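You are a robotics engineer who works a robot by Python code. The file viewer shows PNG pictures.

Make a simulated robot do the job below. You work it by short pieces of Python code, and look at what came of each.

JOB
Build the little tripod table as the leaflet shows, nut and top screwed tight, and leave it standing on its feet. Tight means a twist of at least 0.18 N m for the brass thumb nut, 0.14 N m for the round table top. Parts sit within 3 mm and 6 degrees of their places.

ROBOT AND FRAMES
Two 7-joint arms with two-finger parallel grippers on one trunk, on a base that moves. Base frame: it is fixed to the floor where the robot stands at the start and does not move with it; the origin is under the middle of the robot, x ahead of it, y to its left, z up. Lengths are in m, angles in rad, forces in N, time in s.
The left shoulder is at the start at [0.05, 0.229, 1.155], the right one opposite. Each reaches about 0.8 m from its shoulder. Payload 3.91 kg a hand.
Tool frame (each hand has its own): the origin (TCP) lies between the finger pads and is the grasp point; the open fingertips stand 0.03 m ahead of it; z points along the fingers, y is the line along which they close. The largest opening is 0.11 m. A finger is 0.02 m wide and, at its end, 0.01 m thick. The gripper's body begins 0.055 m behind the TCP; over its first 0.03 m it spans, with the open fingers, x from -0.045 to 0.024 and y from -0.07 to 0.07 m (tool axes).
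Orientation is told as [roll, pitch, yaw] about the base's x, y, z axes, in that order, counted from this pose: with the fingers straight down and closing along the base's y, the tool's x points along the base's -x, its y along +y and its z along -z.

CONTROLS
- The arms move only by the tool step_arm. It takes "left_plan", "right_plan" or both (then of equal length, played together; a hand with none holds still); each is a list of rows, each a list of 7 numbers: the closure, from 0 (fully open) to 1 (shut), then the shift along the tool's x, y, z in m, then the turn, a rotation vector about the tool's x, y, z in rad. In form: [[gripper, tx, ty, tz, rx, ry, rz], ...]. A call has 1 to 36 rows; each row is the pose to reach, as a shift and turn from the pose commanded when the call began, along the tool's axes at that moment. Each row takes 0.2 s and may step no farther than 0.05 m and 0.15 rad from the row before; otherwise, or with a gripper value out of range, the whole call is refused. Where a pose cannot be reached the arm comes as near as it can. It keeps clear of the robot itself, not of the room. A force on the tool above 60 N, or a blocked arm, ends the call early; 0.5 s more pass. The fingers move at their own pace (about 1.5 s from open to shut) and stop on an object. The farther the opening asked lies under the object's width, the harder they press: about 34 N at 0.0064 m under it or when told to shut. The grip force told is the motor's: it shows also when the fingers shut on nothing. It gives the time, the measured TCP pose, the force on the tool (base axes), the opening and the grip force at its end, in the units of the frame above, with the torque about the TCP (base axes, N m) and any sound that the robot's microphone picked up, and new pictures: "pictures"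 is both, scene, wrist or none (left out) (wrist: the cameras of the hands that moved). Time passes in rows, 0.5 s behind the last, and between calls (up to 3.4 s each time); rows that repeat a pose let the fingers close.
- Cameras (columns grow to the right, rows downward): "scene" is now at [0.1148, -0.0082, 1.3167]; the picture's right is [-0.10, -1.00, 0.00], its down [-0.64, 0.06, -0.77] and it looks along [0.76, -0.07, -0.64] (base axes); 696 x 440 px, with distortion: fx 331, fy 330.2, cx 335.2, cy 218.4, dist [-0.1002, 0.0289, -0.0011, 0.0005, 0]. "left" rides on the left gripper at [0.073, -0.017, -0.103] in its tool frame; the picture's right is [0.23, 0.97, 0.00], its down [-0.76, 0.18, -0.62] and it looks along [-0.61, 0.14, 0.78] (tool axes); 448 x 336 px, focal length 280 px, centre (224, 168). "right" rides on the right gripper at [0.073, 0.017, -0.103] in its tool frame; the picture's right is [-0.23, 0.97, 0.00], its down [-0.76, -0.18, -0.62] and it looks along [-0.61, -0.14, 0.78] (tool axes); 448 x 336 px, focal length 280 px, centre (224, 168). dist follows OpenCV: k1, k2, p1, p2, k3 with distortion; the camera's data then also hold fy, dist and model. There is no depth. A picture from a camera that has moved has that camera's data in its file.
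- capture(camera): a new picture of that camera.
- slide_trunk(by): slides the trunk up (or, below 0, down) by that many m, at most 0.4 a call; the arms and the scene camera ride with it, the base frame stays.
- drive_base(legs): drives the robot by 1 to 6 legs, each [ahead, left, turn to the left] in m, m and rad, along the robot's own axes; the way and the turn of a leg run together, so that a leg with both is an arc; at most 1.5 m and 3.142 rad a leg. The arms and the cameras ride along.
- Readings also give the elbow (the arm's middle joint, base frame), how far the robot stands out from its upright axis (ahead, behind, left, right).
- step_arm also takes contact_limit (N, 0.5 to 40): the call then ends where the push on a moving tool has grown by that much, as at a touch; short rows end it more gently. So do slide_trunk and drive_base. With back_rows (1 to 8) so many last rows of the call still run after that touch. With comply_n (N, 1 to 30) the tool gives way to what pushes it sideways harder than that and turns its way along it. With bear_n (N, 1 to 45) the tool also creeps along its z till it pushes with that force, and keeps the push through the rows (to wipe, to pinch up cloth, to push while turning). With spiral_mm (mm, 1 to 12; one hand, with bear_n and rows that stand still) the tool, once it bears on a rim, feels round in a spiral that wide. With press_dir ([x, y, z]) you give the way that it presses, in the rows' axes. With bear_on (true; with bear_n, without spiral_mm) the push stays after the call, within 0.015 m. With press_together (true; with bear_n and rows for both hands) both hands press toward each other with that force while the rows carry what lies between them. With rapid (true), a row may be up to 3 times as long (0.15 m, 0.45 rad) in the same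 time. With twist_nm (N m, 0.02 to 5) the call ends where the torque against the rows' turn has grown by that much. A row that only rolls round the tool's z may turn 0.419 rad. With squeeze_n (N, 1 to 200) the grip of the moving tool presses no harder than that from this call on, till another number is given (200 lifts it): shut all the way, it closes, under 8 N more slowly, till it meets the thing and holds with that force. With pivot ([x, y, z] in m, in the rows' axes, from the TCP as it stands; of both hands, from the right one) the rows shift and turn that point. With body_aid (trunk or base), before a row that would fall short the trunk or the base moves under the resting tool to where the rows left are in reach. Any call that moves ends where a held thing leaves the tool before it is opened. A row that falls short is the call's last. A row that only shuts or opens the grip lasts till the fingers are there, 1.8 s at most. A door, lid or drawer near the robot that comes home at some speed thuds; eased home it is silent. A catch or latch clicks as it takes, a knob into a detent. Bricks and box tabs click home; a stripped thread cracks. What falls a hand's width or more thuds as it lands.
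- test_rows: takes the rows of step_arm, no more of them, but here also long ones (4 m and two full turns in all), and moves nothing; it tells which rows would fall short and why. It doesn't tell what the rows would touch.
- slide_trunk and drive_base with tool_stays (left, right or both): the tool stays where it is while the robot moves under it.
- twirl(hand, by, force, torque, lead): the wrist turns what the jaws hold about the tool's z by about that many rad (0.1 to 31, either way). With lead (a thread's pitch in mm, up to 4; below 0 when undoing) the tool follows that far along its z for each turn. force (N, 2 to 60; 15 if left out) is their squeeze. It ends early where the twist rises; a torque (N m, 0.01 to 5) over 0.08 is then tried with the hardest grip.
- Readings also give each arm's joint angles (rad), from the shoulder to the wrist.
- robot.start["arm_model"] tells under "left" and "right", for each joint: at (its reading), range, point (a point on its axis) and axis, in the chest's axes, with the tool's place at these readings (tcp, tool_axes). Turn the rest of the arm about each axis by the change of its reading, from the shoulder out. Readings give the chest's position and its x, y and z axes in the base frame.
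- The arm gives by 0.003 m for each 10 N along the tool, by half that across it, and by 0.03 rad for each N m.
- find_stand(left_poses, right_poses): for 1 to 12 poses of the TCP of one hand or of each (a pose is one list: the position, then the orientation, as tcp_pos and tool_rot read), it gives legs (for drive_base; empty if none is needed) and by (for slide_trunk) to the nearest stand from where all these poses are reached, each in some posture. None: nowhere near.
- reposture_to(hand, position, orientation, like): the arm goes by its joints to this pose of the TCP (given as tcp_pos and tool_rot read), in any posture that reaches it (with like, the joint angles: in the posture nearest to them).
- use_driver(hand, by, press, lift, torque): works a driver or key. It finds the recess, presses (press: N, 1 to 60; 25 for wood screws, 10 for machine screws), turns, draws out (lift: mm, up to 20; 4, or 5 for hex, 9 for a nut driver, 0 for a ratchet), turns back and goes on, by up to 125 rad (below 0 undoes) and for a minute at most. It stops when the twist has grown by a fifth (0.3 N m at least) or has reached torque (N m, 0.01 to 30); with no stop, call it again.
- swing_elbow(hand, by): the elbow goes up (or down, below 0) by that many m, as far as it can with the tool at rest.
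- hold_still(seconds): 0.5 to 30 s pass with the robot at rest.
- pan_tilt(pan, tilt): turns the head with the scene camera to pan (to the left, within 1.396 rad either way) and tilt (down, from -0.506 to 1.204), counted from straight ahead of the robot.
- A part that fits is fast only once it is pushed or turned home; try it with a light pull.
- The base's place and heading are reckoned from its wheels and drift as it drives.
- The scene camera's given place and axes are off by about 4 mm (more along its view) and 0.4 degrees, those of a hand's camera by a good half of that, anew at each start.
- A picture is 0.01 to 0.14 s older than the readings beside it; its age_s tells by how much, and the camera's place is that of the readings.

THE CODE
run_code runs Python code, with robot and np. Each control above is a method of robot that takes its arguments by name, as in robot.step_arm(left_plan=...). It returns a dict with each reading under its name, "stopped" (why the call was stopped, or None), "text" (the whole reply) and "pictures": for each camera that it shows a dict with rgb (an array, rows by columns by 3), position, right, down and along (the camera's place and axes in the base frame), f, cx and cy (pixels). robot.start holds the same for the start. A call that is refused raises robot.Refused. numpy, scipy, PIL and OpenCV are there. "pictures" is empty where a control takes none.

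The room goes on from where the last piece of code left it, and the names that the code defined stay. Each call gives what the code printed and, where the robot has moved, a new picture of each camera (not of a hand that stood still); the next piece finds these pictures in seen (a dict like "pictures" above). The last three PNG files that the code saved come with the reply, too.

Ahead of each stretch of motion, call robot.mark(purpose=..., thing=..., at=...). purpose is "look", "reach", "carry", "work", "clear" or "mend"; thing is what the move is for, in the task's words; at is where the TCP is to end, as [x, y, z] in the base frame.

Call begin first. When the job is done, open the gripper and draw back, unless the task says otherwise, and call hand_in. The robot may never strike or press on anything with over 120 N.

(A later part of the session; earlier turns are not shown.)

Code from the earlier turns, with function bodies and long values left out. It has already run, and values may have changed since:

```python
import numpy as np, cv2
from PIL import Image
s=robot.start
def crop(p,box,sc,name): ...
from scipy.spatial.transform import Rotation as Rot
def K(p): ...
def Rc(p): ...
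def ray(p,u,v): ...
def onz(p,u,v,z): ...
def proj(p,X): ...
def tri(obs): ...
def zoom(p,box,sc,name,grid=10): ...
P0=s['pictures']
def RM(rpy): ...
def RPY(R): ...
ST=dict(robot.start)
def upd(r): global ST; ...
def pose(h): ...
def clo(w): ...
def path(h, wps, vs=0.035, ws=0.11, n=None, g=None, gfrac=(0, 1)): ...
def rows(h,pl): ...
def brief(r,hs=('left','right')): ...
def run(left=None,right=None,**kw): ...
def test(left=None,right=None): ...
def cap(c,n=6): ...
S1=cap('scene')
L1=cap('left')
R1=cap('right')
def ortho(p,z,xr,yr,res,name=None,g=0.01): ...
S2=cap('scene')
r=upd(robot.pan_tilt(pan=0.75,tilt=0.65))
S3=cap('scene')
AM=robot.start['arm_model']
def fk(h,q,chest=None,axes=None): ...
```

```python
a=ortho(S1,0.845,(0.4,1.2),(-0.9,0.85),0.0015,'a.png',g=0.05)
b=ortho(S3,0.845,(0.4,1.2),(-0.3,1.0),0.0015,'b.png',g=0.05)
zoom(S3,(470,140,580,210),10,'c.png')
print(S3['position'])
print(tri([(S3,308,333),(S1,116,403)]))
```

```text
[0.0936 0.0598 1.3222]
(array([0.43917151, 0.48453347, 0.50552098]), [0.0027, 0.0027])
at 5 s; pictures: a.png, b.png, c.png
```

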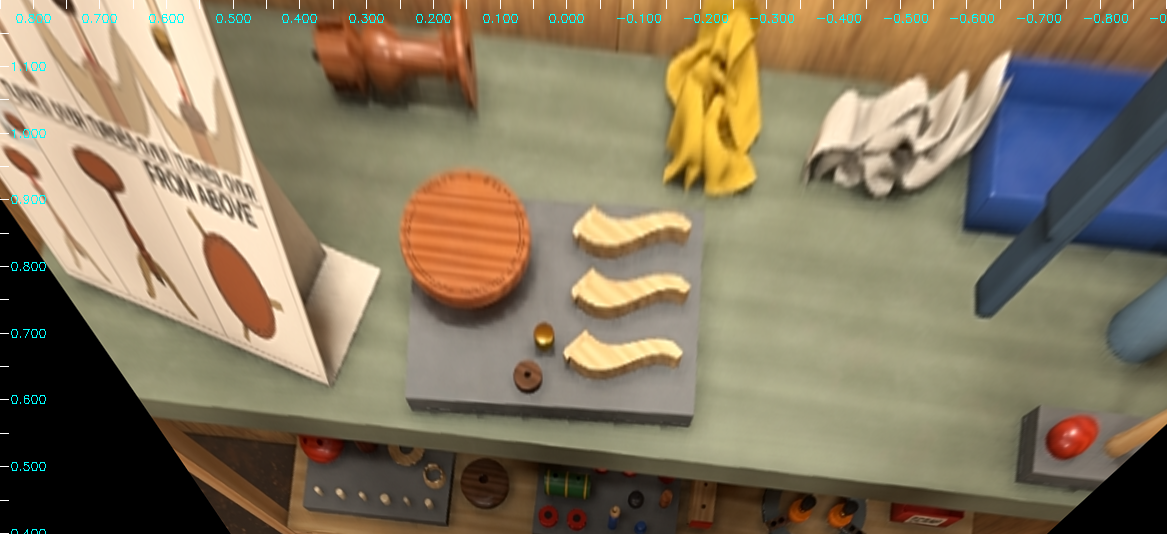

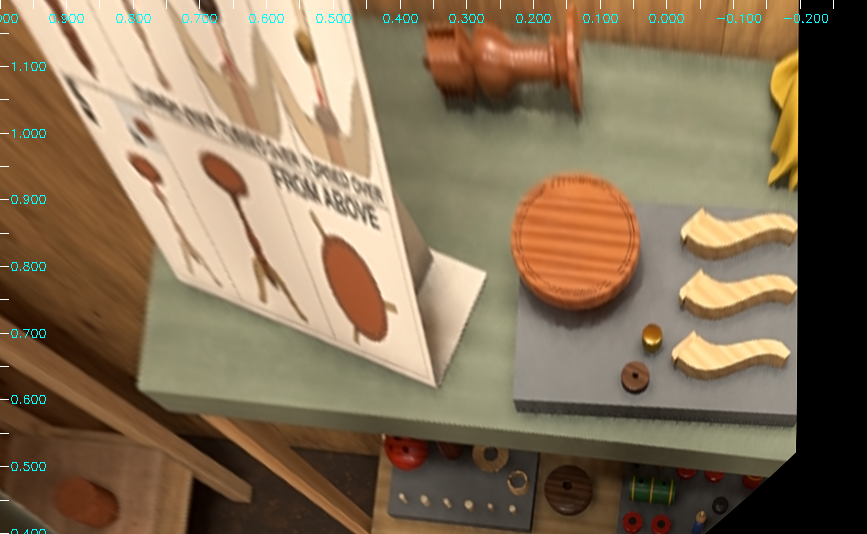

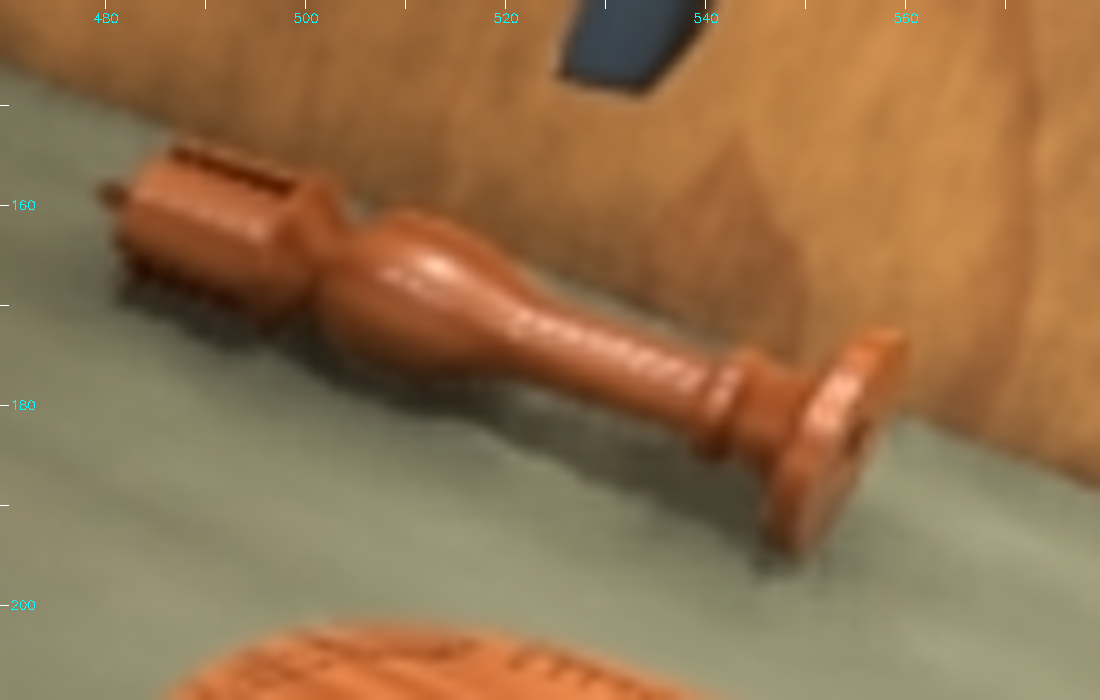

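```python
from scipy.optimize import least_squares
def Rz(a): return Rot.from_euler('z',a).as_matrix()
def Ry(a): return Rot.from_euler('y',a).as_matrix()
def Rx(a): return Rot.from_euler('x',a).as_matrix()
def frame(z,x):
    z=np.array(z,float);z/=np.linalg.norm(z);x=np.array(x,float);x=x-z*(x@z);x/=np.linalg.norm(x);return np.array([x,np.cross(z,x),z]).T
def iks(h,p,R,base=None,cz=None,n=30,seed=0,q0=None):
    b=ST['robot x, y, heading'] if base is None else base
    C=np.array([b[0],b[1],ST['chest position'][2] if cz is None else cz]) if base is not None else np.array(ST['chest position'][:2]+[ST['chest position'][2] if cz is None else cz]);A=Rz(b[2])
    rg=np.array(AM[h]['range']); rs=np.random.RandomState(seed); out=[]
    for i in range(n):
        qi=rs.uniform(rg[:,0]+.1,rg[:,1]-.1) if q0 is None or i>0 else np.clip(q0,rg[:,0]+.03,rg[:,1]-.03)
        def f(q):
            a,Rr,_=fk(h,q,C,A); return np.r_[(a-p)*5,Rot.from_matrix(Rr@R.T).as_rotvec()]
        s_=least_squares(f,qi,bounds=(rg[:,0]+.02,rg[:,1]-.02),max_nfev=60)
        if s_.cost<1e-6:
            pts=fk(h,s_.x,C,A)[2]; out.append((float(np.min(np.r_[s_.x-rg[:,0],rg[:,1]-s_.x])),s_.x,pts[3],pts[5]))
    return sorted(out,key=lambda o:-o[0])
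def showik(o,k=4):
    if not o: print('   none')
    for m,q,e,w in o[:k]: print('   m %.2f'%m,q.round(2),'el',e.round(2),'wr',w.round(2))
print('leaflet top',tri([(S1,145.5,96.5),(S3,477,111)]),tri([(S1,4,82),(S3,373,67)]))
print('col',tri([(S1,257.5,134.5),(S3,555,183.5)]),onz(S1,257.5,134.5,.875),onz(S1,188,138.5,.866),onz(S1,185,138.8,.866))
for t in(0.3,0.45):
  for base in([0.22,0.27,0.87],[0.2,0.3,0.96],[0.22,0.22,0.7]):
    Rg=frame([np.sin(t),0,-np.cos(t)],[0,1,0]); print(t,base)
    showik(iks('right',np.array([1.045,0.215,0.892]),Rg,base,1.1,n=12),3)
```

```text
leaflet top (array([0.73036331, 0.28062941, 1.11470577]), [0.0013, 0.0013]) (array([0.87352703, 0.64169409, 1.11755918]), [0.0026, 0.0026])
col (array([0.95745178, 0.12295005, 0.91907313]), [0.0012, 0.0012]) [1.05369239 0.13790552 0.875     ] [1.07310202 0.3555067  0.866     ] [1.07231725 0.36462548 0.866     ]
0.3 [0.22, 0.27, 0.87]
   m 0.67 [ 1.27  1.21 -1.18  0.92  1.26 -1.34  2.15] el [0.72 0.07 1.07] wr [0.99 0.21 1.07]
   m 0.32 [ 0.97  0.6   0.56  0.92 -0.19 -1.68  1.58] el [0.71 0.21 0.97] wr [0.99 0.21 1.07]
   m 0.06 [-1.07  2.51 -0.49  0.92  0.18  0.77 -1.55] el [0.72 0.21 1.2 ] wr [0.99 0.21 1.07]
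0.3 [0.2, 0.3, 0.96]
   m 0.37 [ 0.96  0.73  0.74  0.84 -0.26 -1.64  1.47] el [0.7  0.24 0.98] wr [0.99 0.21 1.07]
   m 0.36 [ 0.88  0.81  0.58  0.84 -0.03 -1.65  1.57] el [0.7  0.22 0.98] wr [0.99 0.21 1.07]
   m 0.26 [-0.9   2.1  -0.11  0.84 -0.6   0.86 -1.31] el [0.71 0.16 1.18] wr [0.99 0.21 1.07]
0.3 [0.22, 0.22, 0.7]
   m 0.48 [ 1.48  0.72 -1.44  0.52  1.33 -1.29  2.09] el [0.72 0.09 1.08] wr [0.99 0.21 1.07]
   m 0.48 [ 1.24  0.45  0.14  0.52 -0.06 -1.5   1.8 ] el [0.7  0.15 1.03] wr [0.99 0.21 1.07]
   m 0.48 [ 1.38  0.25  1.03  0.52 -0.97 -1.38  1.59] el [0.69 0.19 1.05] wr [0.99 0.21 1.07]
0.45 [0.22, 0.27, 0.87]
   m 0.85 [ 1.39  1.31 -1.45  1.11 -1.89  1.16 -0.83] el [0.72 0.05 1.08] wr [0.96 0.21 1.06]
   m 0.70 [ 1.27  1.31 -1.28  1.11  1.21 -1.19  2.3 ] el [0.71 0.05 1.08] wr [0.96 0.21 1.06]
   m 0.62 [ 0.77  1.17 -0.46  1.11 -2.25  1.38 -0.95] el [0.71 0.06 1.02] wr [0.96 0.21 1.06]
0.45 [0.2, 0.3, 0.96]
   m 0.82 [ 1.05  1.45 -1.09  1.05  1.28 -1.13  2.18] el [0.7  0.08 1.08] wr [0.96 0.21 1.06]
   m 0.48 [-0.68  1.92  0.03  1.05  1.92 -0.77  2.17] el [0.7  0.11 1.17] wr [0.96 0.21 1.06]
   m 0.43 [-0.72  1.82  0.25  1.05 -1.42  0.87 -0.94] el [0.7  0.09 1.15] wr [0.96 0.21 1.06]
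0.45 [0.22, 0.22, 0.7]
   m 0.56 [ 1.08  0.65 -0.38  0.82  0.45 -1.44  2.05] el [0.7  0.09 1.  ] wr [0.96 0.21 1.06]
   m 0.54 [ 1.08  0.32  0.41  0.83 -0.3  -1.47  1.71] el [0.68 0.17 0.98] wr [0.96 0.21 1.06]
   m 0.52 [ 1.05  0.43  0.17  0.83 -0.06 -1.49  1.82] el [0.68 0.14 0.98] wr [0.96 0.21 1.06]
at 5 s; pictures: none, as the robot has not moved
```

```python
t=0.48; Rg=frame([np.sin(t),0,-np.cos(t)],[0.1,1,0]); Rg=Rz(-0.1)@frame([np.sin(t),0,-np.cos(t)],[0,1,0])
pl=path('right',[([0.29,-0.50,1.15],Rz(-0.75)@Rg)],g=clo(0.05),ws=0.115)
print(len(pl)); tr=test(right=pl)
if 'every row' in tr['text']:
    robot.mark(purpose='reach',thing='column',at=[1.04,0.21,0.89])
    r=run(right=pl); print(r['right_elbow'],r['stands out'])
    r=upd(robot.drive_base(legs=[[0.21,0.15,0.75]])); brief(r); print(r['robot x, y, heading'],r['stands out'],r['chest position'])
    r=upd(robot.pan_tilt(pan=-0.72,tilt=0.55))
```

```text
23
every row is in reach
t 9.9 stopped: None
  right [0.2895, -0.5001, 1.1498] [0.479, 0.0, -2.423] F [0.5, -0.1, -0.8] T [-0.03, 0.01, 0.02] w 0.0498 gf 0.0 q [2.068, 1.761, -1.363, 2.173, -1.738, 2.023, -0.476]
  > right joints allow a turn about the tool's z of: [3.491, -2.443]
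[0.0136, -0.5389, 1.1394] [0.546, 0.295, 0.445, 0.597]
t 12.4 stopped: None
  left [0.375, 0.6853, 1.1998] [0.0, 0.0, 0.747] F [-0.8, 0.1, -0.6] T [0.01, -0.01, 0.02] w 0.1098 gf 0.2 q [2.133, 0.565, -1.703, 1.316, -1.15, 1.854, -2.361]
  right [0.6917, 0.0375, 1.1497] [0.479, 0.001, -1.676] F [0.4, -1.0, 0.1] T [0.02, 0.03, 0.0] w 0.0498 gf 0.1 q [2.066, 1.759, -1.363, 2.173, -1.738, 2.023, -0.475]
[0.1404, 0.2076, 0.745] [0.546, 0.295, 0.444, 0.597] [0.1388, 0.2088, 1.1544]
at 14 s; pictures: scene, right, left
```

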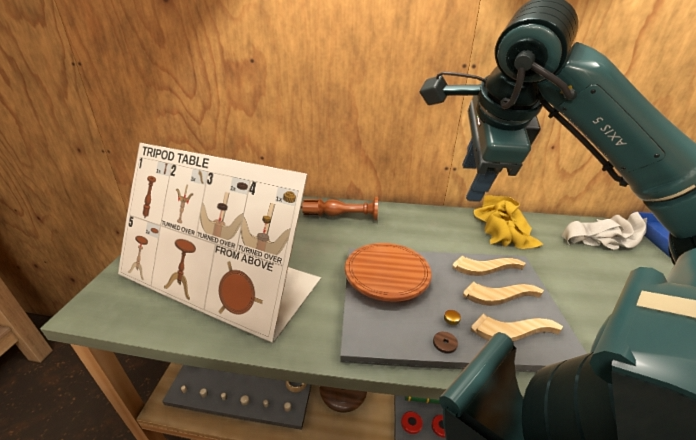

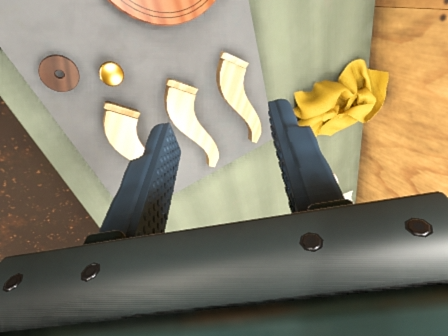

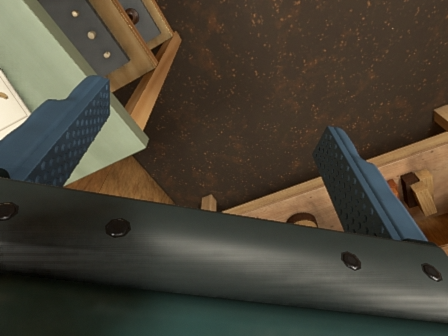

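```python
S4=cap('scene'); R4=cap('right'); L4=cap('left')
zoom(S4,(115,135,315,345),6,'a.png',0)
zoom(R4,(30,30,280,180),5,'b.png')
zoom(S4,(295,185,580,370),5,'c.png')
print(S4['position'],R4['position'])
```

```text
[0.2512 0.2317 1.3299] [0.6665 0.117  1.2468]
at 14 s; pictures: a.png, b.png, c.png
```

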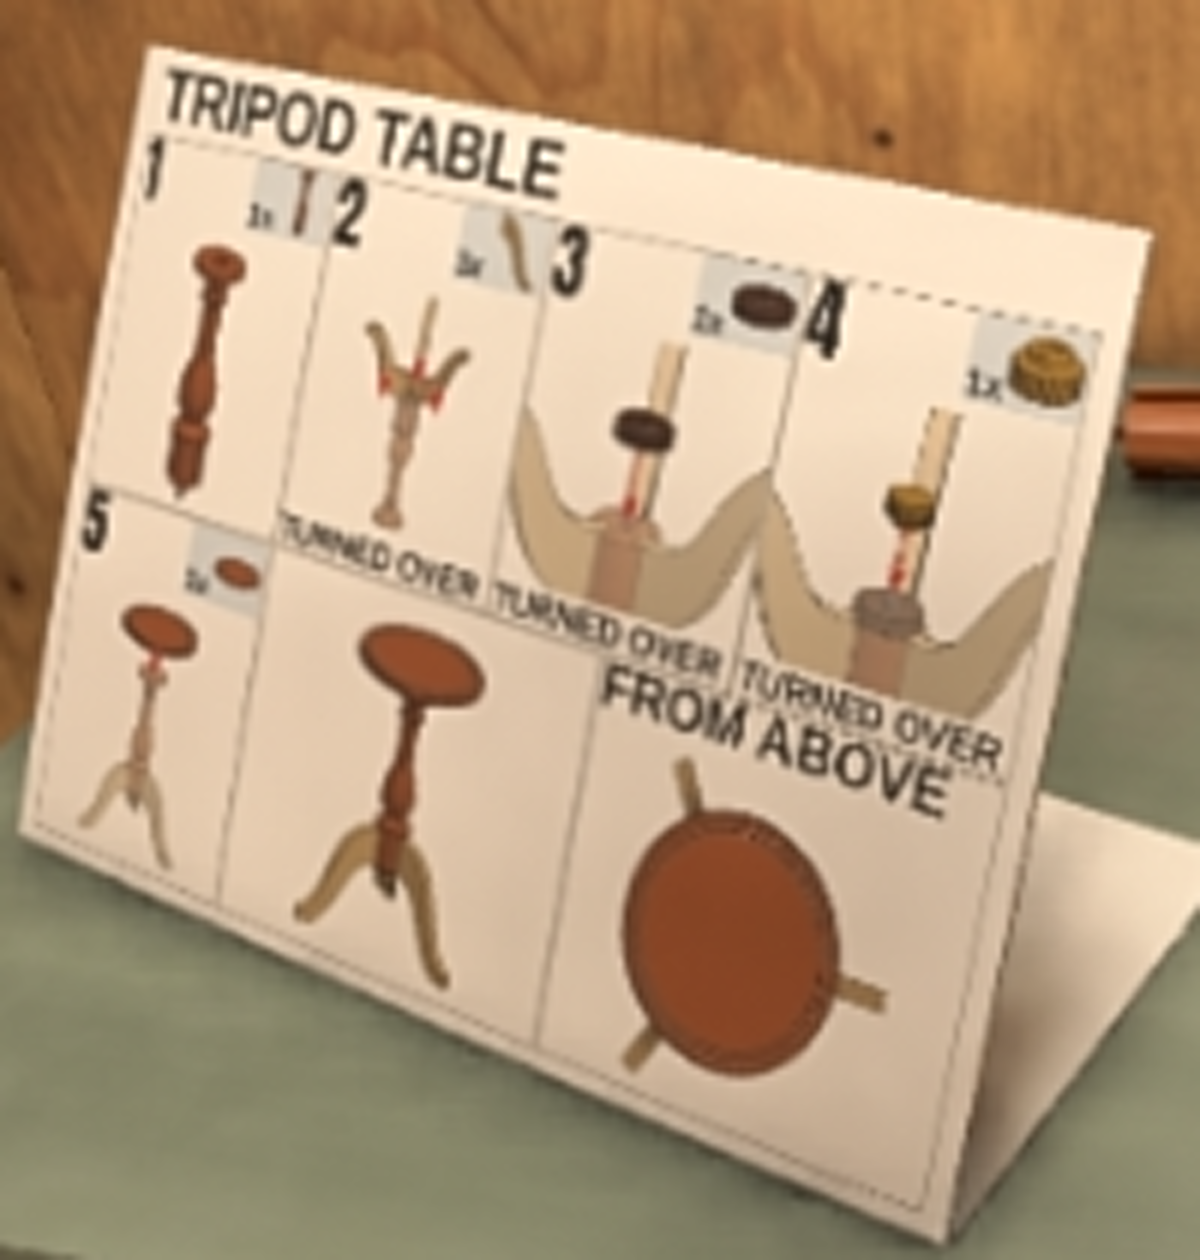

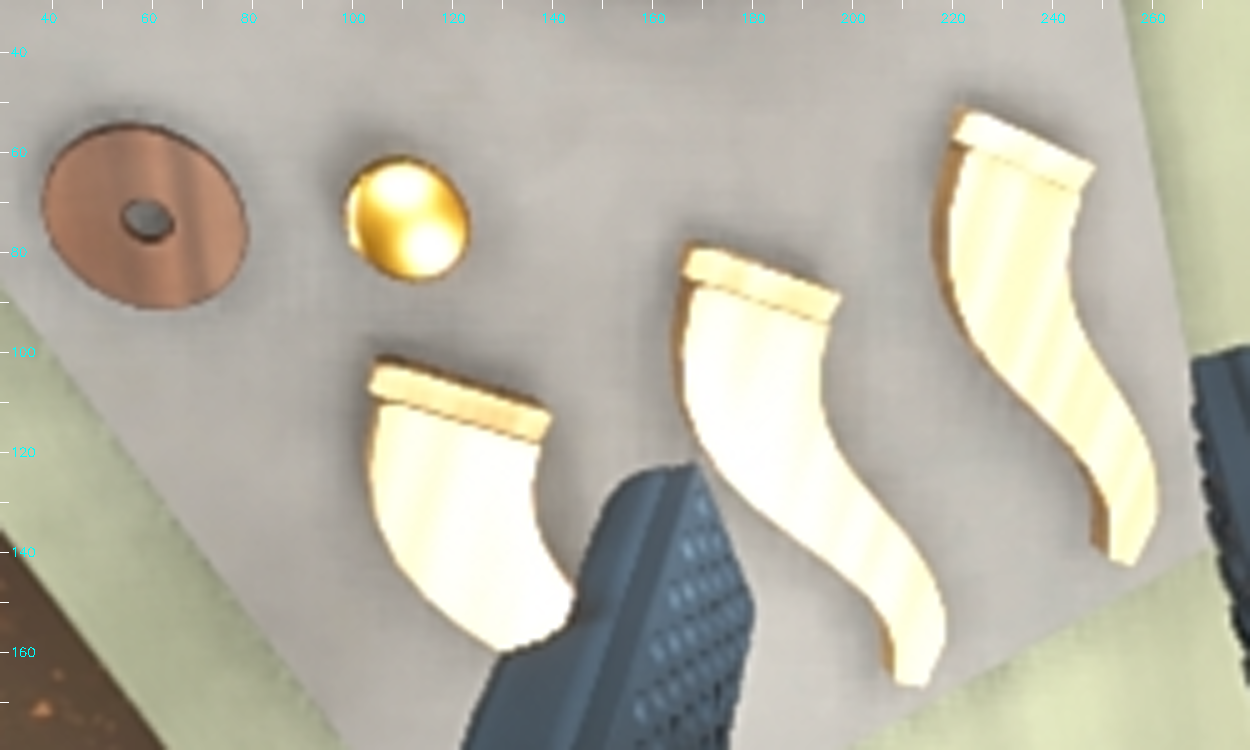

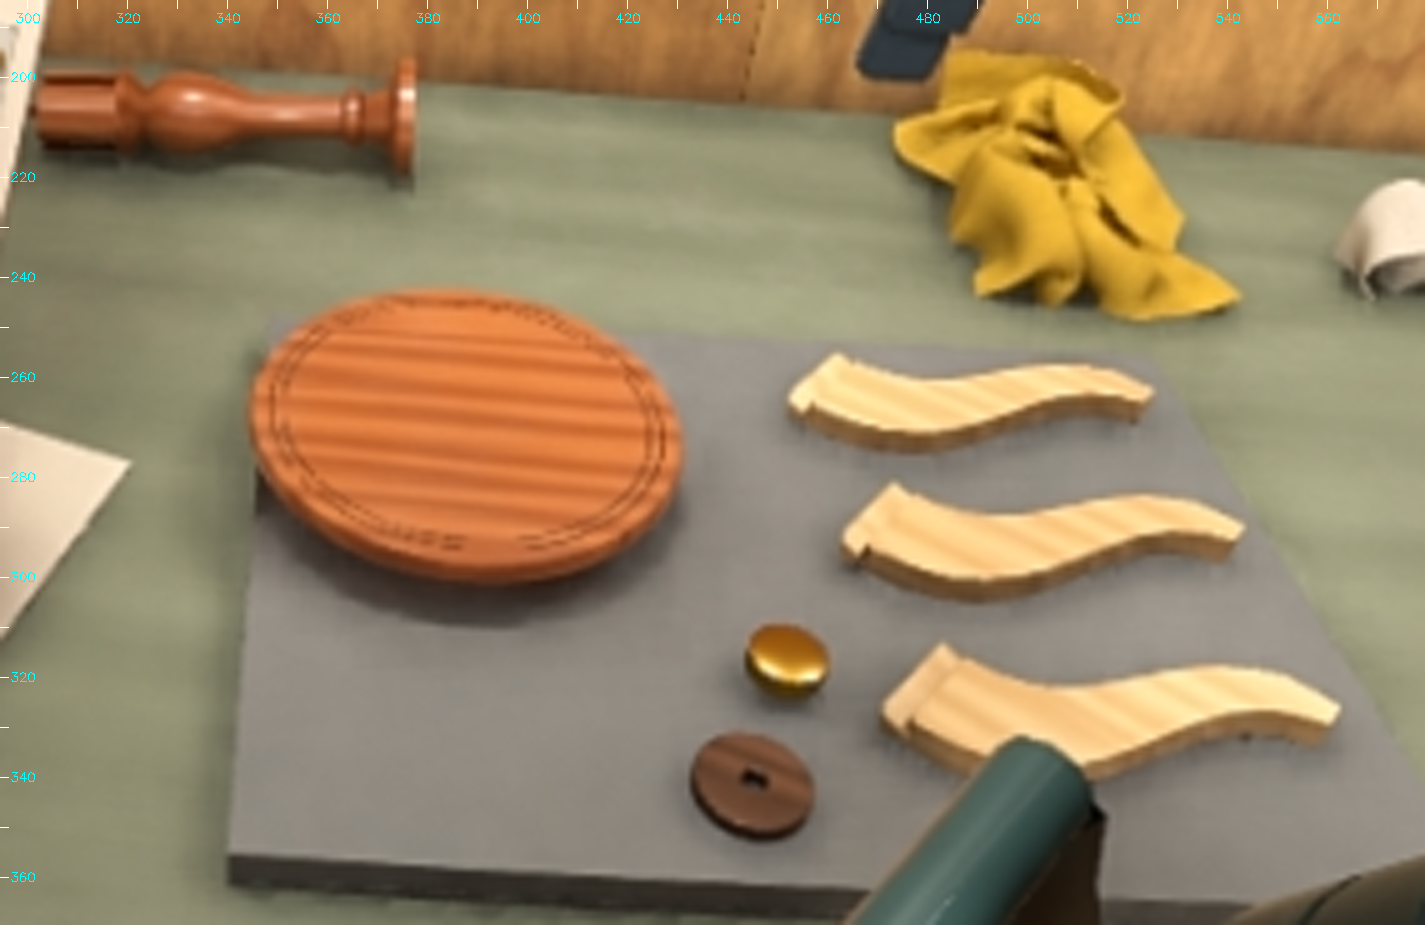

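```python
print('washer',tri([(S4,445.3,340.3),(R4,59,73.5)]))
print('nut',tri([(S4,452,316.5),(R4,111.5,73.5)]))
print('leg3 tenon a',tri([(S4,462,255.3),(R4,248.3,63)]))
print('leg3 tenon b',tri([(S4,452,264.5),(R4,222.5,51.3)]))
print('leg2 tenon a',tri([(S4,473.3,281.2),(R4,197.6,88.7)]))
print('leg1 tenon a',tri([(S4,483.3,313.3),(R4,139.8,112.5)]))
print('leg2 toe',tri([(S4,543.2,290),(R4,214.5,166.5)]))
print('leg3 toe',tri([(S4,525.2,263.3),(R4,256,142.5)]))
print('flange',tri([(S4,377.3,208.3),(S1,257.5,134.5)]))
print('hub end',tri([(S4,302.3,207),(S1,188,138.5),(S3,483,160)]))
print('card',tri([(S4,320.7,277.3),(S1,192.7,195),(L1,227.2,177)]))
print('matL',tri([(S4,340,355.5),(S1,189.8,249.6),(L1,230.8,82.7)]))
for z in(.865,.875):
    for nm,uv in[('flange',(377.3,208.3)),('shaft',(352,207.7)),('hub',(302.3,207))]: print(z,nm,onz(S4,*uv,z).round(4))
ortho(R4,0.877,(0.58,0.87),(-0.2,0.1),0.0003,'a.png');
zoom(S4,(295,188,390,228),14,'b.png')
```

```text
washer (array([0.61920608, 0.05110863, 0.85948707]), [0.0004, 0.0004])
nut (array([0.67076062, 0.02611373, 0.86218646]), [0.0007, 0.0007])
leg3 tenon a (array([ 0.8540008 , -0.04730307,  0.86388161]), [0.0018, 0.0018])
leg3 tenon b (array([ 0.82008373, -0.01394024,  0.86392825]), [0.0011, 0.0011])
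leg2 tenon a (array([ 0.76463983, -0.04399515,  0.86492885]), [0.0012, 0.0012])
leg1 tenon a (array([ 0.67566063, -0.03387123,  0.86529885]), [0.0007, 0.0007])
leg2 toe (array([ 0.7378588 , -0.18258896,  0.86526101]), [0.0013, 0.0013])
leg3 toe (array([ 0.82601231, -0.18578968,  0.86429824]), [0.002, 0.002])
flange (array([1.03971611, 0.13609535, 0.88055679]), [0.001, 0.001])
hub end (array([1.04591427, 0.34147456, 0.87603453]), [0.0019, 0.0046, 0.0065])
card (array([0.79638535, 0.2753332 , 0.84609841]), [0.003, 0.0045, 0.0069])
matL (array([0.59077399, 0.23069009, 0.85776491]), [0.0028, 0.004, 0.0062])
0.865 flange [1.0651 0.1333 0.865 ]
0.865 shaft [1.0666 0.2048 0.865 ]
0.865 hub [1.0671 0.346  0.865 ]
0.875 flange [1.0476 0.1354 0.875 ]
0.875 shaft [1.0491 0.2054 0.875 ]
0.875 hub [1.0496 0.3436 0.875 ]
at 14 s; pictures: a.png, b.png
```

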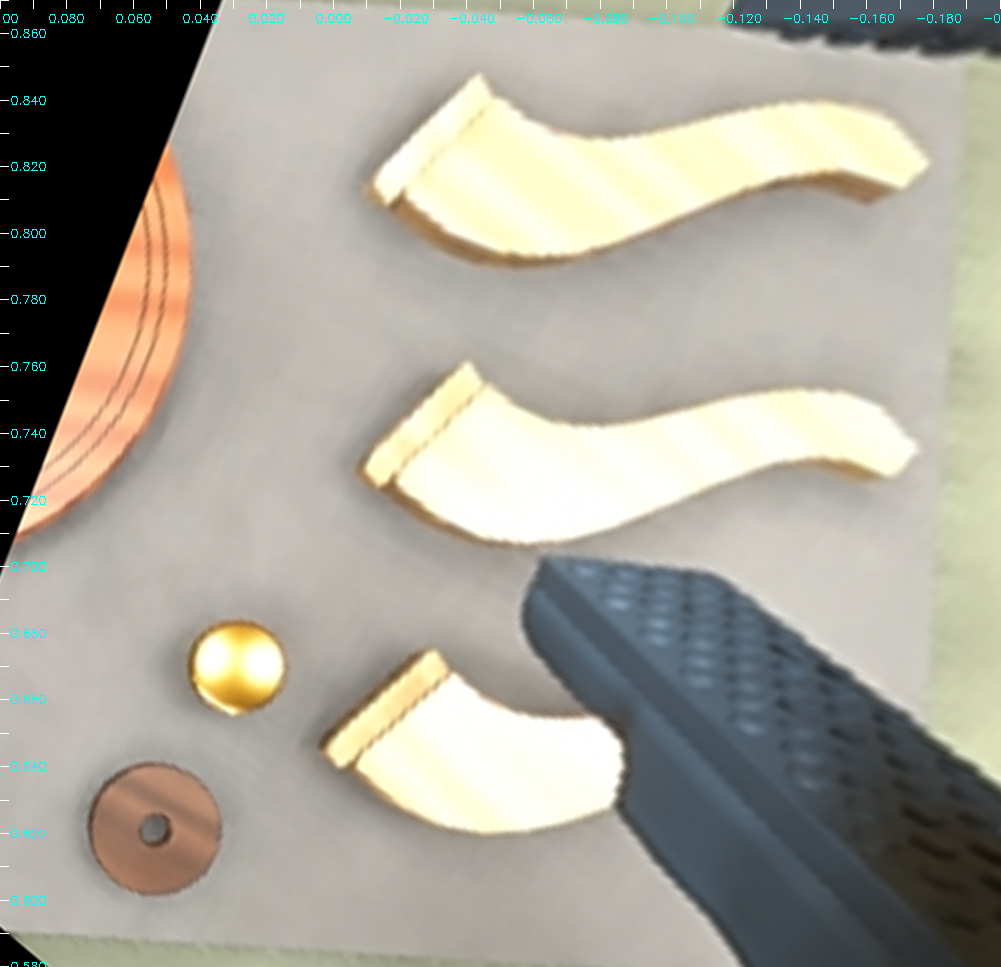

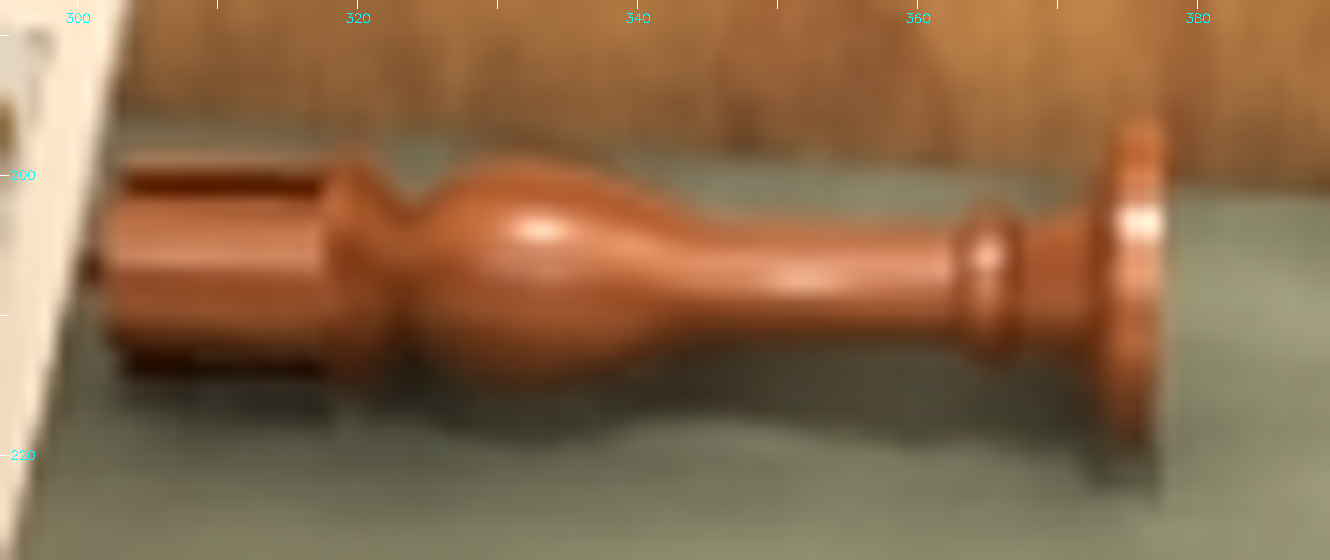

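```python
robot.mark(purpose='reach',thing='column',at=[1.057,0.205,0.881])
r=upd(robot.drive_base(legs=[[0.072,-0.014,0.10]])); brief(r,['right']); print(r['robot x, y, heading'])
t=0.48; Rg=frame([np.sin(t),0,-np.cos(t)],[0,1,0])
C=np.array([1.065,0.205,0.865])
pre=C-Rg[:,2]*0.125
pl=path('right',[([0.90,0.15,1.09],None),(pre,Rg)],vs=0.03)
tr=test(right=pl); test(right=path('right',[(pre,Rg),(C-Rg[:,2]*0.012,Rg)]))
if 'every row' in tr['text']:
    r=run(right=pl,contact_limit=None) if False else run(right=pl); print(r['right_elbow'],r['chest position'])
```

```text
t 15.7 stopped: None
  right [0.7642, 0.1355, 1.1507] [0.479, -0.001, -1.579] F [0.6, -0.3, -1.1] T [-0.02, 0.01, 0.0] w 0.0498 gf 0.0 q [2.066, 1.759, -1.363, 2.173, -1.737, 2.023, -0.475]
[0.1997, 0.2517, 0.844]
every row is in reach
every row is in reach
t 18.5 stopped: None
  right [1.0107, 0.2055, 0.9761] [0.483, -0.003, -1.569] F [-0.9, 0.9, -0.2] T [0.01, 0.0, 0.02] w 0.0498 gf 0.0 q [1.639, 1.307, -1.703, 1.22, -1.885, 1.173, -0.737]
  > right joints allow a turn about the tool's z of: [3.665, -2.269]
[0.6915, 0.0157, 1.1596] [0.1988, 0.2498, 1.1562]
at 19 s; pictures: scene, right, left
```

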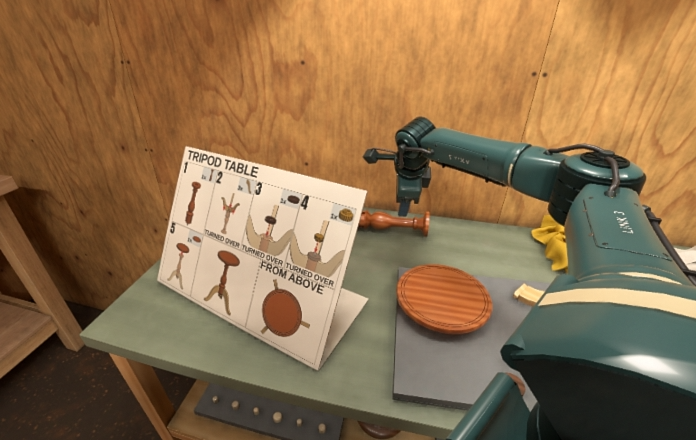

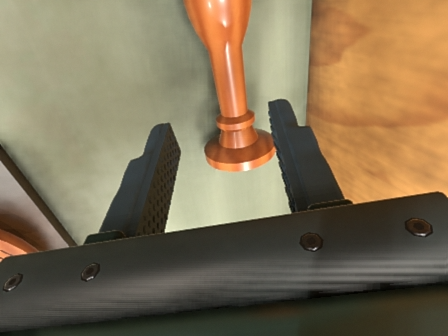

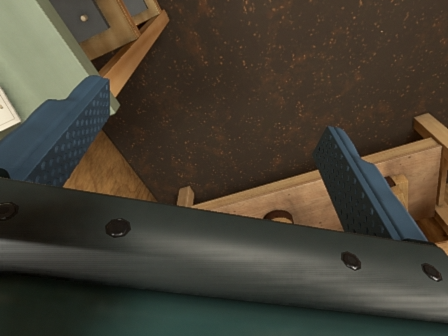

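```python
S5=cap('scene'); R5=cap('right')
zoom(R5,(130,0,330,200),6,'a.png')
zoom(S5,(350,180,450,250),12,'b.png')
print(R5['position'],S5['position'])
```

```text
[0.976  0.2774 1.073 ] [0.3084 0.2835 1.3312]
at 19 s; pictures: a.png, b.png
```

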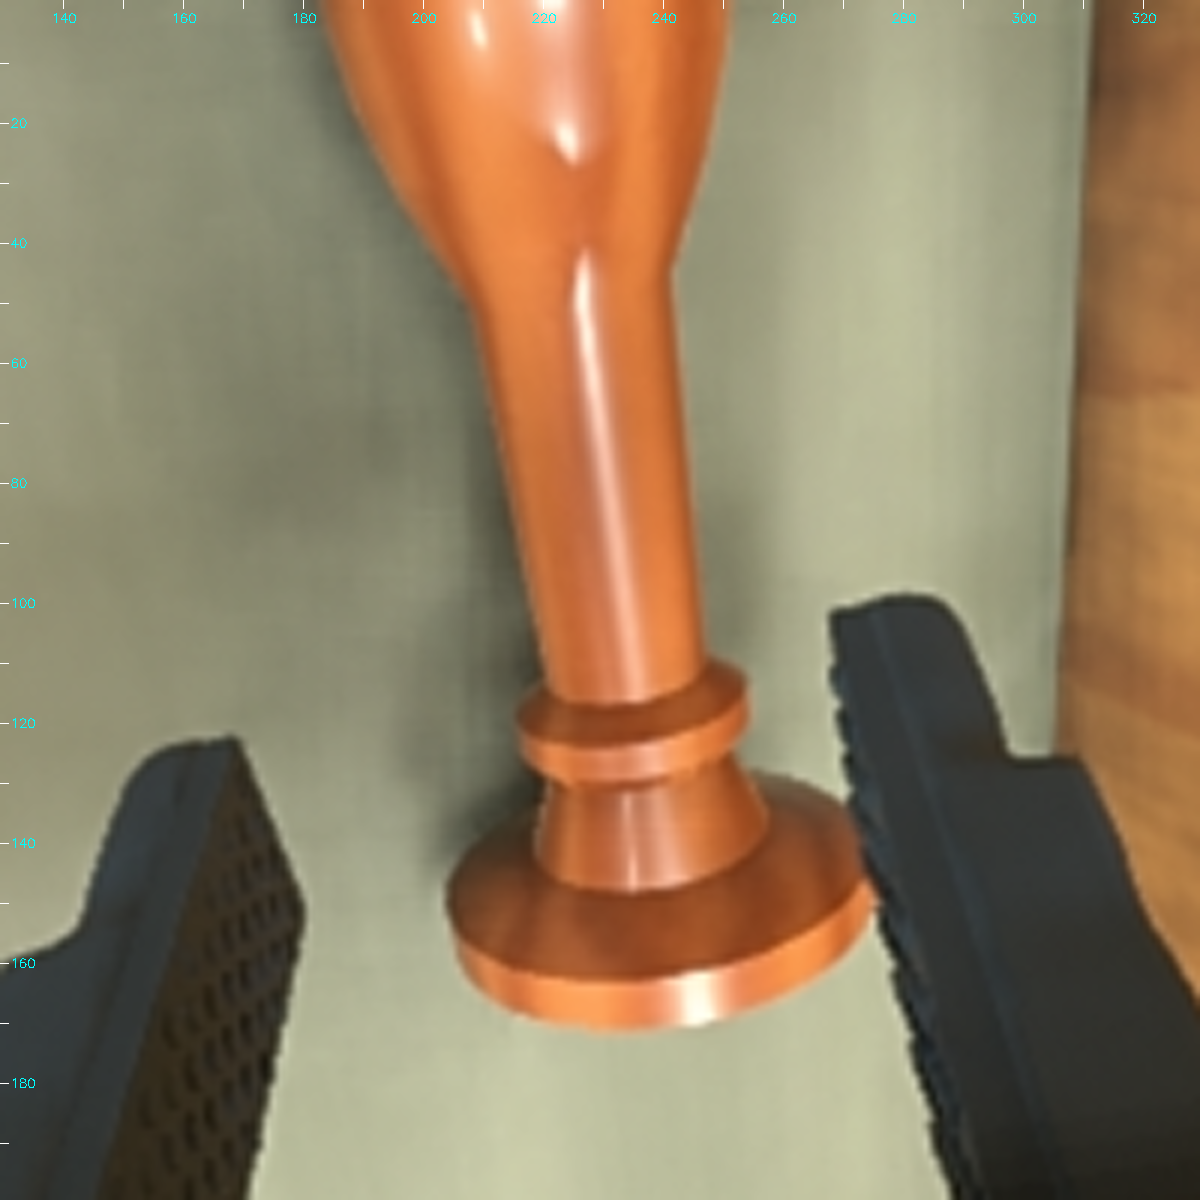

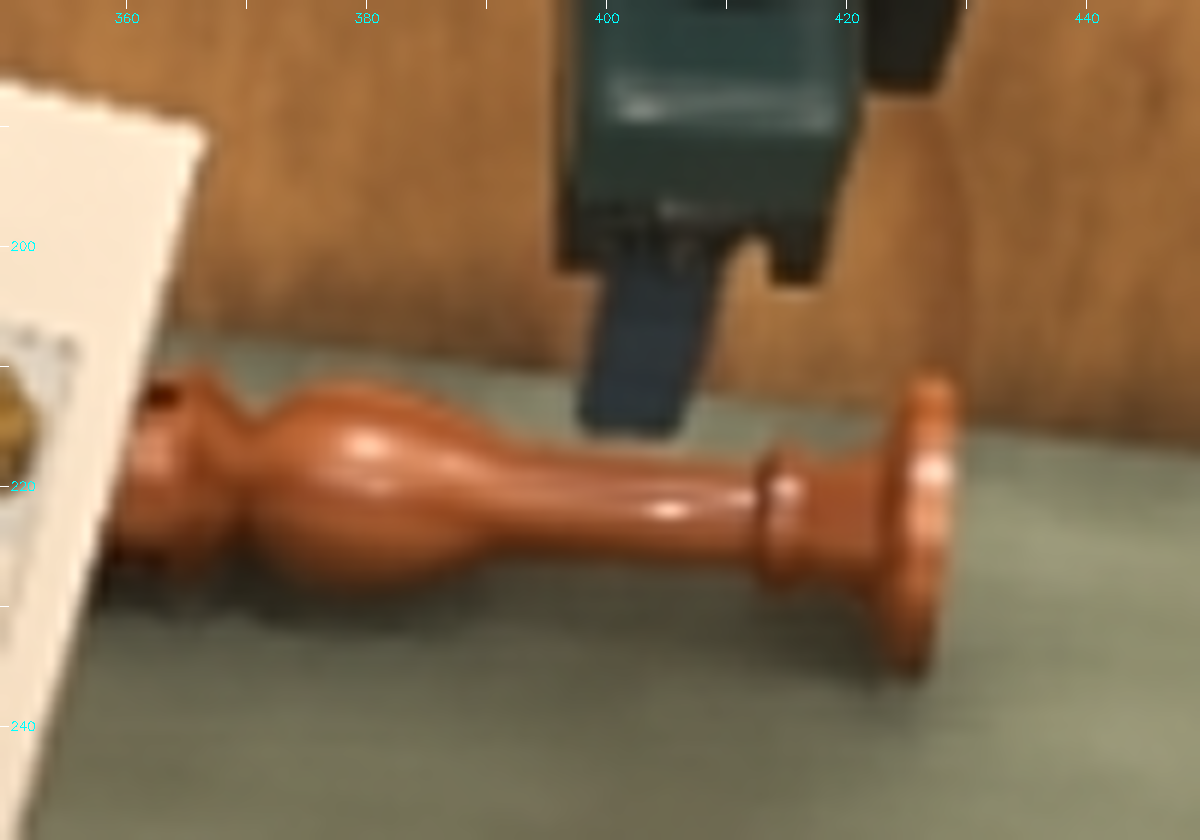

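```python
def totool(h,X,ps=None):
    p,R=ps or pose(h); return R.T@(np.array(X)-p)
pts={}
for nm,a,b in[('flange in',(425.6,223.2),(239.3,145.2)),('collar',(414.3,222.8),(234.8,116.5)),('shaft start',(391,221),(224.7,47)),('bulb',(380,220),(217.5,0))]:
    X,e=tri([(S5,*a),(R5,*b)]); pts[nm]=X; print(nm,X.round(4),e,totool('right',X).round(4))
p,R=pose('right'); w=ST['right_width']
for sy in(-1,1):
    for sx in(-1,1): print(sy,sx,proj(R5,p+R@np.array([sx*0.01,sy*w/2,0.03])).round(1))
d=lambda P,X:(X-P['position'])@P['along']
print('flange dia',72/280.4*d(R5,pts['flange in']),25.5/331*d(S5,pts['flange in'])*0.97,'shaft',32/280.4*d(R5,pts['shaft start']),27/280.4*d(R5,pts['collar']))
print('wall',onz(R5,308,60,.84),onz(R5,311,5,.84))
```

```text
flange in [1.0582 0.1356 0.8724] [0.0031, 0.0031] [-0.0697 -0.0063  0.114 ]
collar [1.0616 0.1637 0.8694] [0.0036, 0.0036] [-0.0415 -0.0046  0.1182]
shaft start [1.0681 0.2224 0.8661] [0.0054, 0.0054] [ 0.0171 -0.0002  0.124 ]
bulb [1.073  0.2522 0.8627] [0.0044, 0.0044] [0.047  0.0026 0.1292]
-1 -1 [[189. 145.]]
-1 1 [[177.3 113.9]]
1 -1 [[277.2 127.2]]
1 1 [[272.5  93. ]]
flange dia 0.06616286320842941 0.06416997102706117 shaft 0.024200001978804325 0.023465122173172703
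wall [1.17042768 0.16596743 0.84      ] [1.17677381 0.21535575 0.84      ]
at 19 s; pictures: none, as the robot has not moved
```

```python
zoom(R1,(80,70,380,190),4,'a.png')
zoom(L1,(70,60,370,190),4,'b.png')
zoom(R4,(130,80,330,190),6,'c.png')
```

```text
at 19 s; pictures: a.png, b.png, c.png
```

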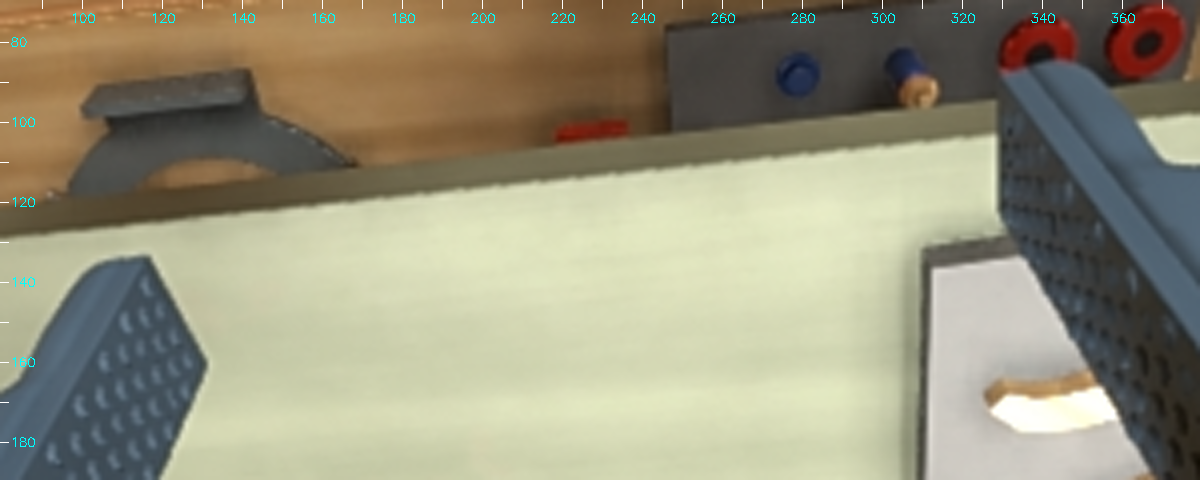

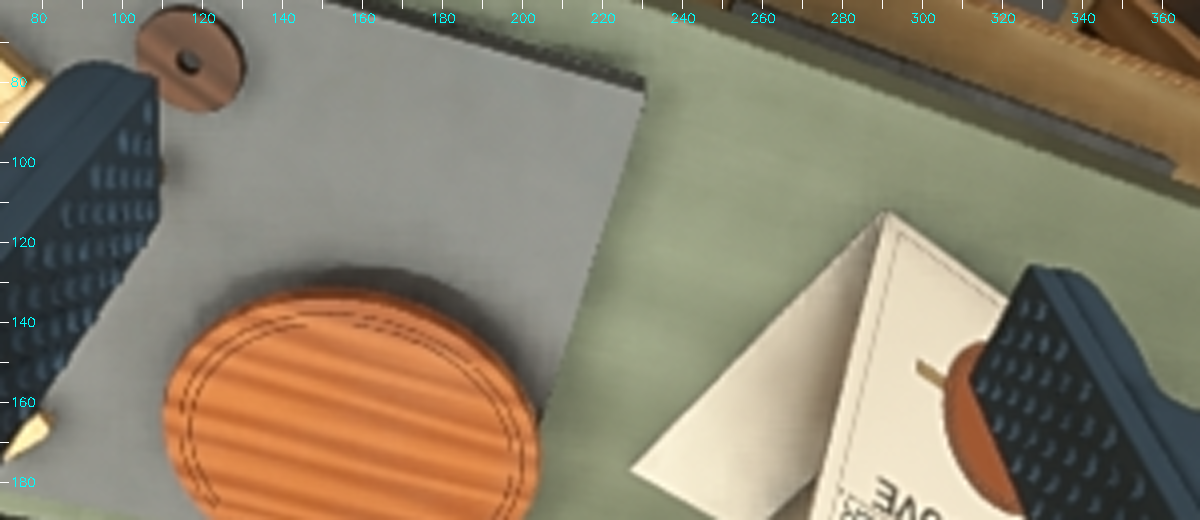

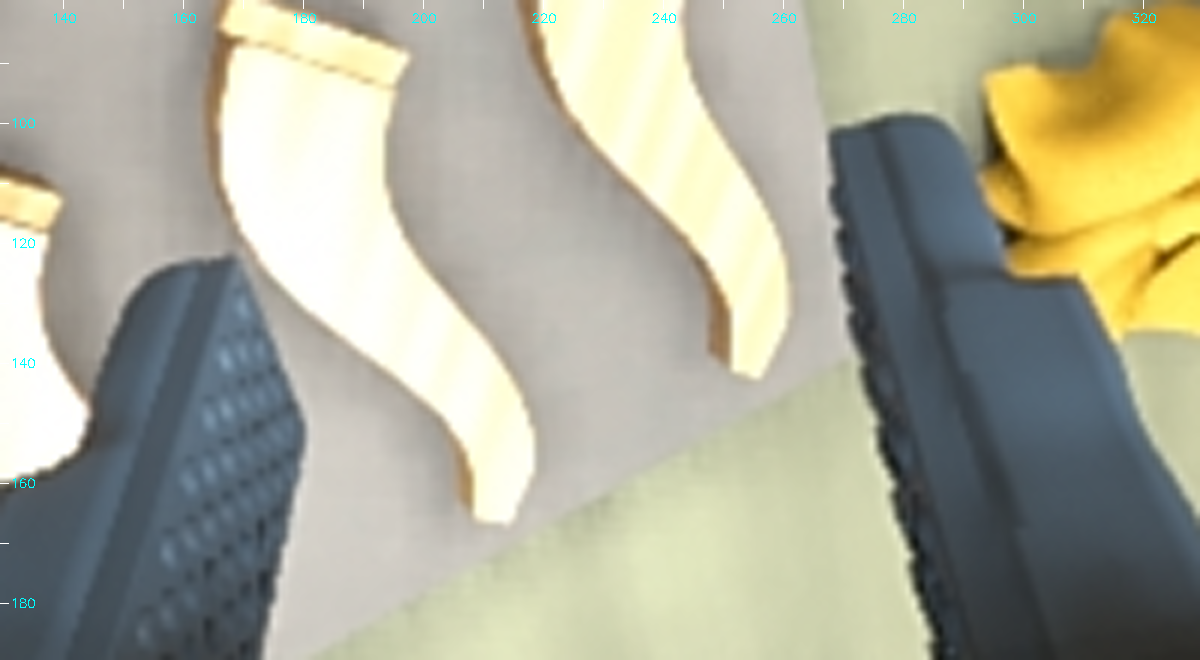

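```python
q=robot.capture(camera='right'); print([k for k in q.keys()])
for h,P in(('right',R5),('left',seen['left'])):
    p,R=pose(h); print(h,(R.T@(P['position']-p)).round(4),(R.T@Rc(P)).T.round(4))
for h in('right','left'):
    P=P0[h]; p=np.array(s[h+'_tcp_pos']);R=RM(s[h+'_tool_rot']); print(h,(R.T@(P['position']-p)).round(4),(R.T@Rc(P)).T.round(4))
print(R5['position'],seen['right']['position'],q.get('right_tcp_pos'),ST['right_tcp_pos'])
```

```text
['stopped', 'text', 'taken', 'pictures']
right [ 0.0717  0.0145 -0.1021] [[-0.2299  0.9732 -0.0016]
 [-0.761  -0.1808 -0.6231]
 [-0.6066 -0.1421  0.7822]]
left [ 0.073  -0.0151 -0.1021] [[ 0.2289  0.9734  0.0014]
 [-0.763   0.1803 -0.6209]
 [-0.6045  0.1411  0.7841]]
right [ 0.0741  0.0159 -0.1011] [[-2.280e-01  9.737e-01 -4.000e-04]
 [-7.606e-01 -1.784e-01 -6.243e-01]
 [-6.078e-01 -1.421e-01  7.812e-01]]
left [ 0.0744 -0.0172 -0.1022] [[ 2.291e-01  9.734e-01  4.000e-04]
 [-7.610e-01  1.793e-01 -6.236e-01]
 [-6.071e-01  1.425e-01  7.818e-01]]
[0.976  0.2774 1.073 ] [0.976  0.2774 1.073 ] None [1.0107, 0.2055, 0.9761]
at 19 s; pictures: none, as the robot has not moved
```

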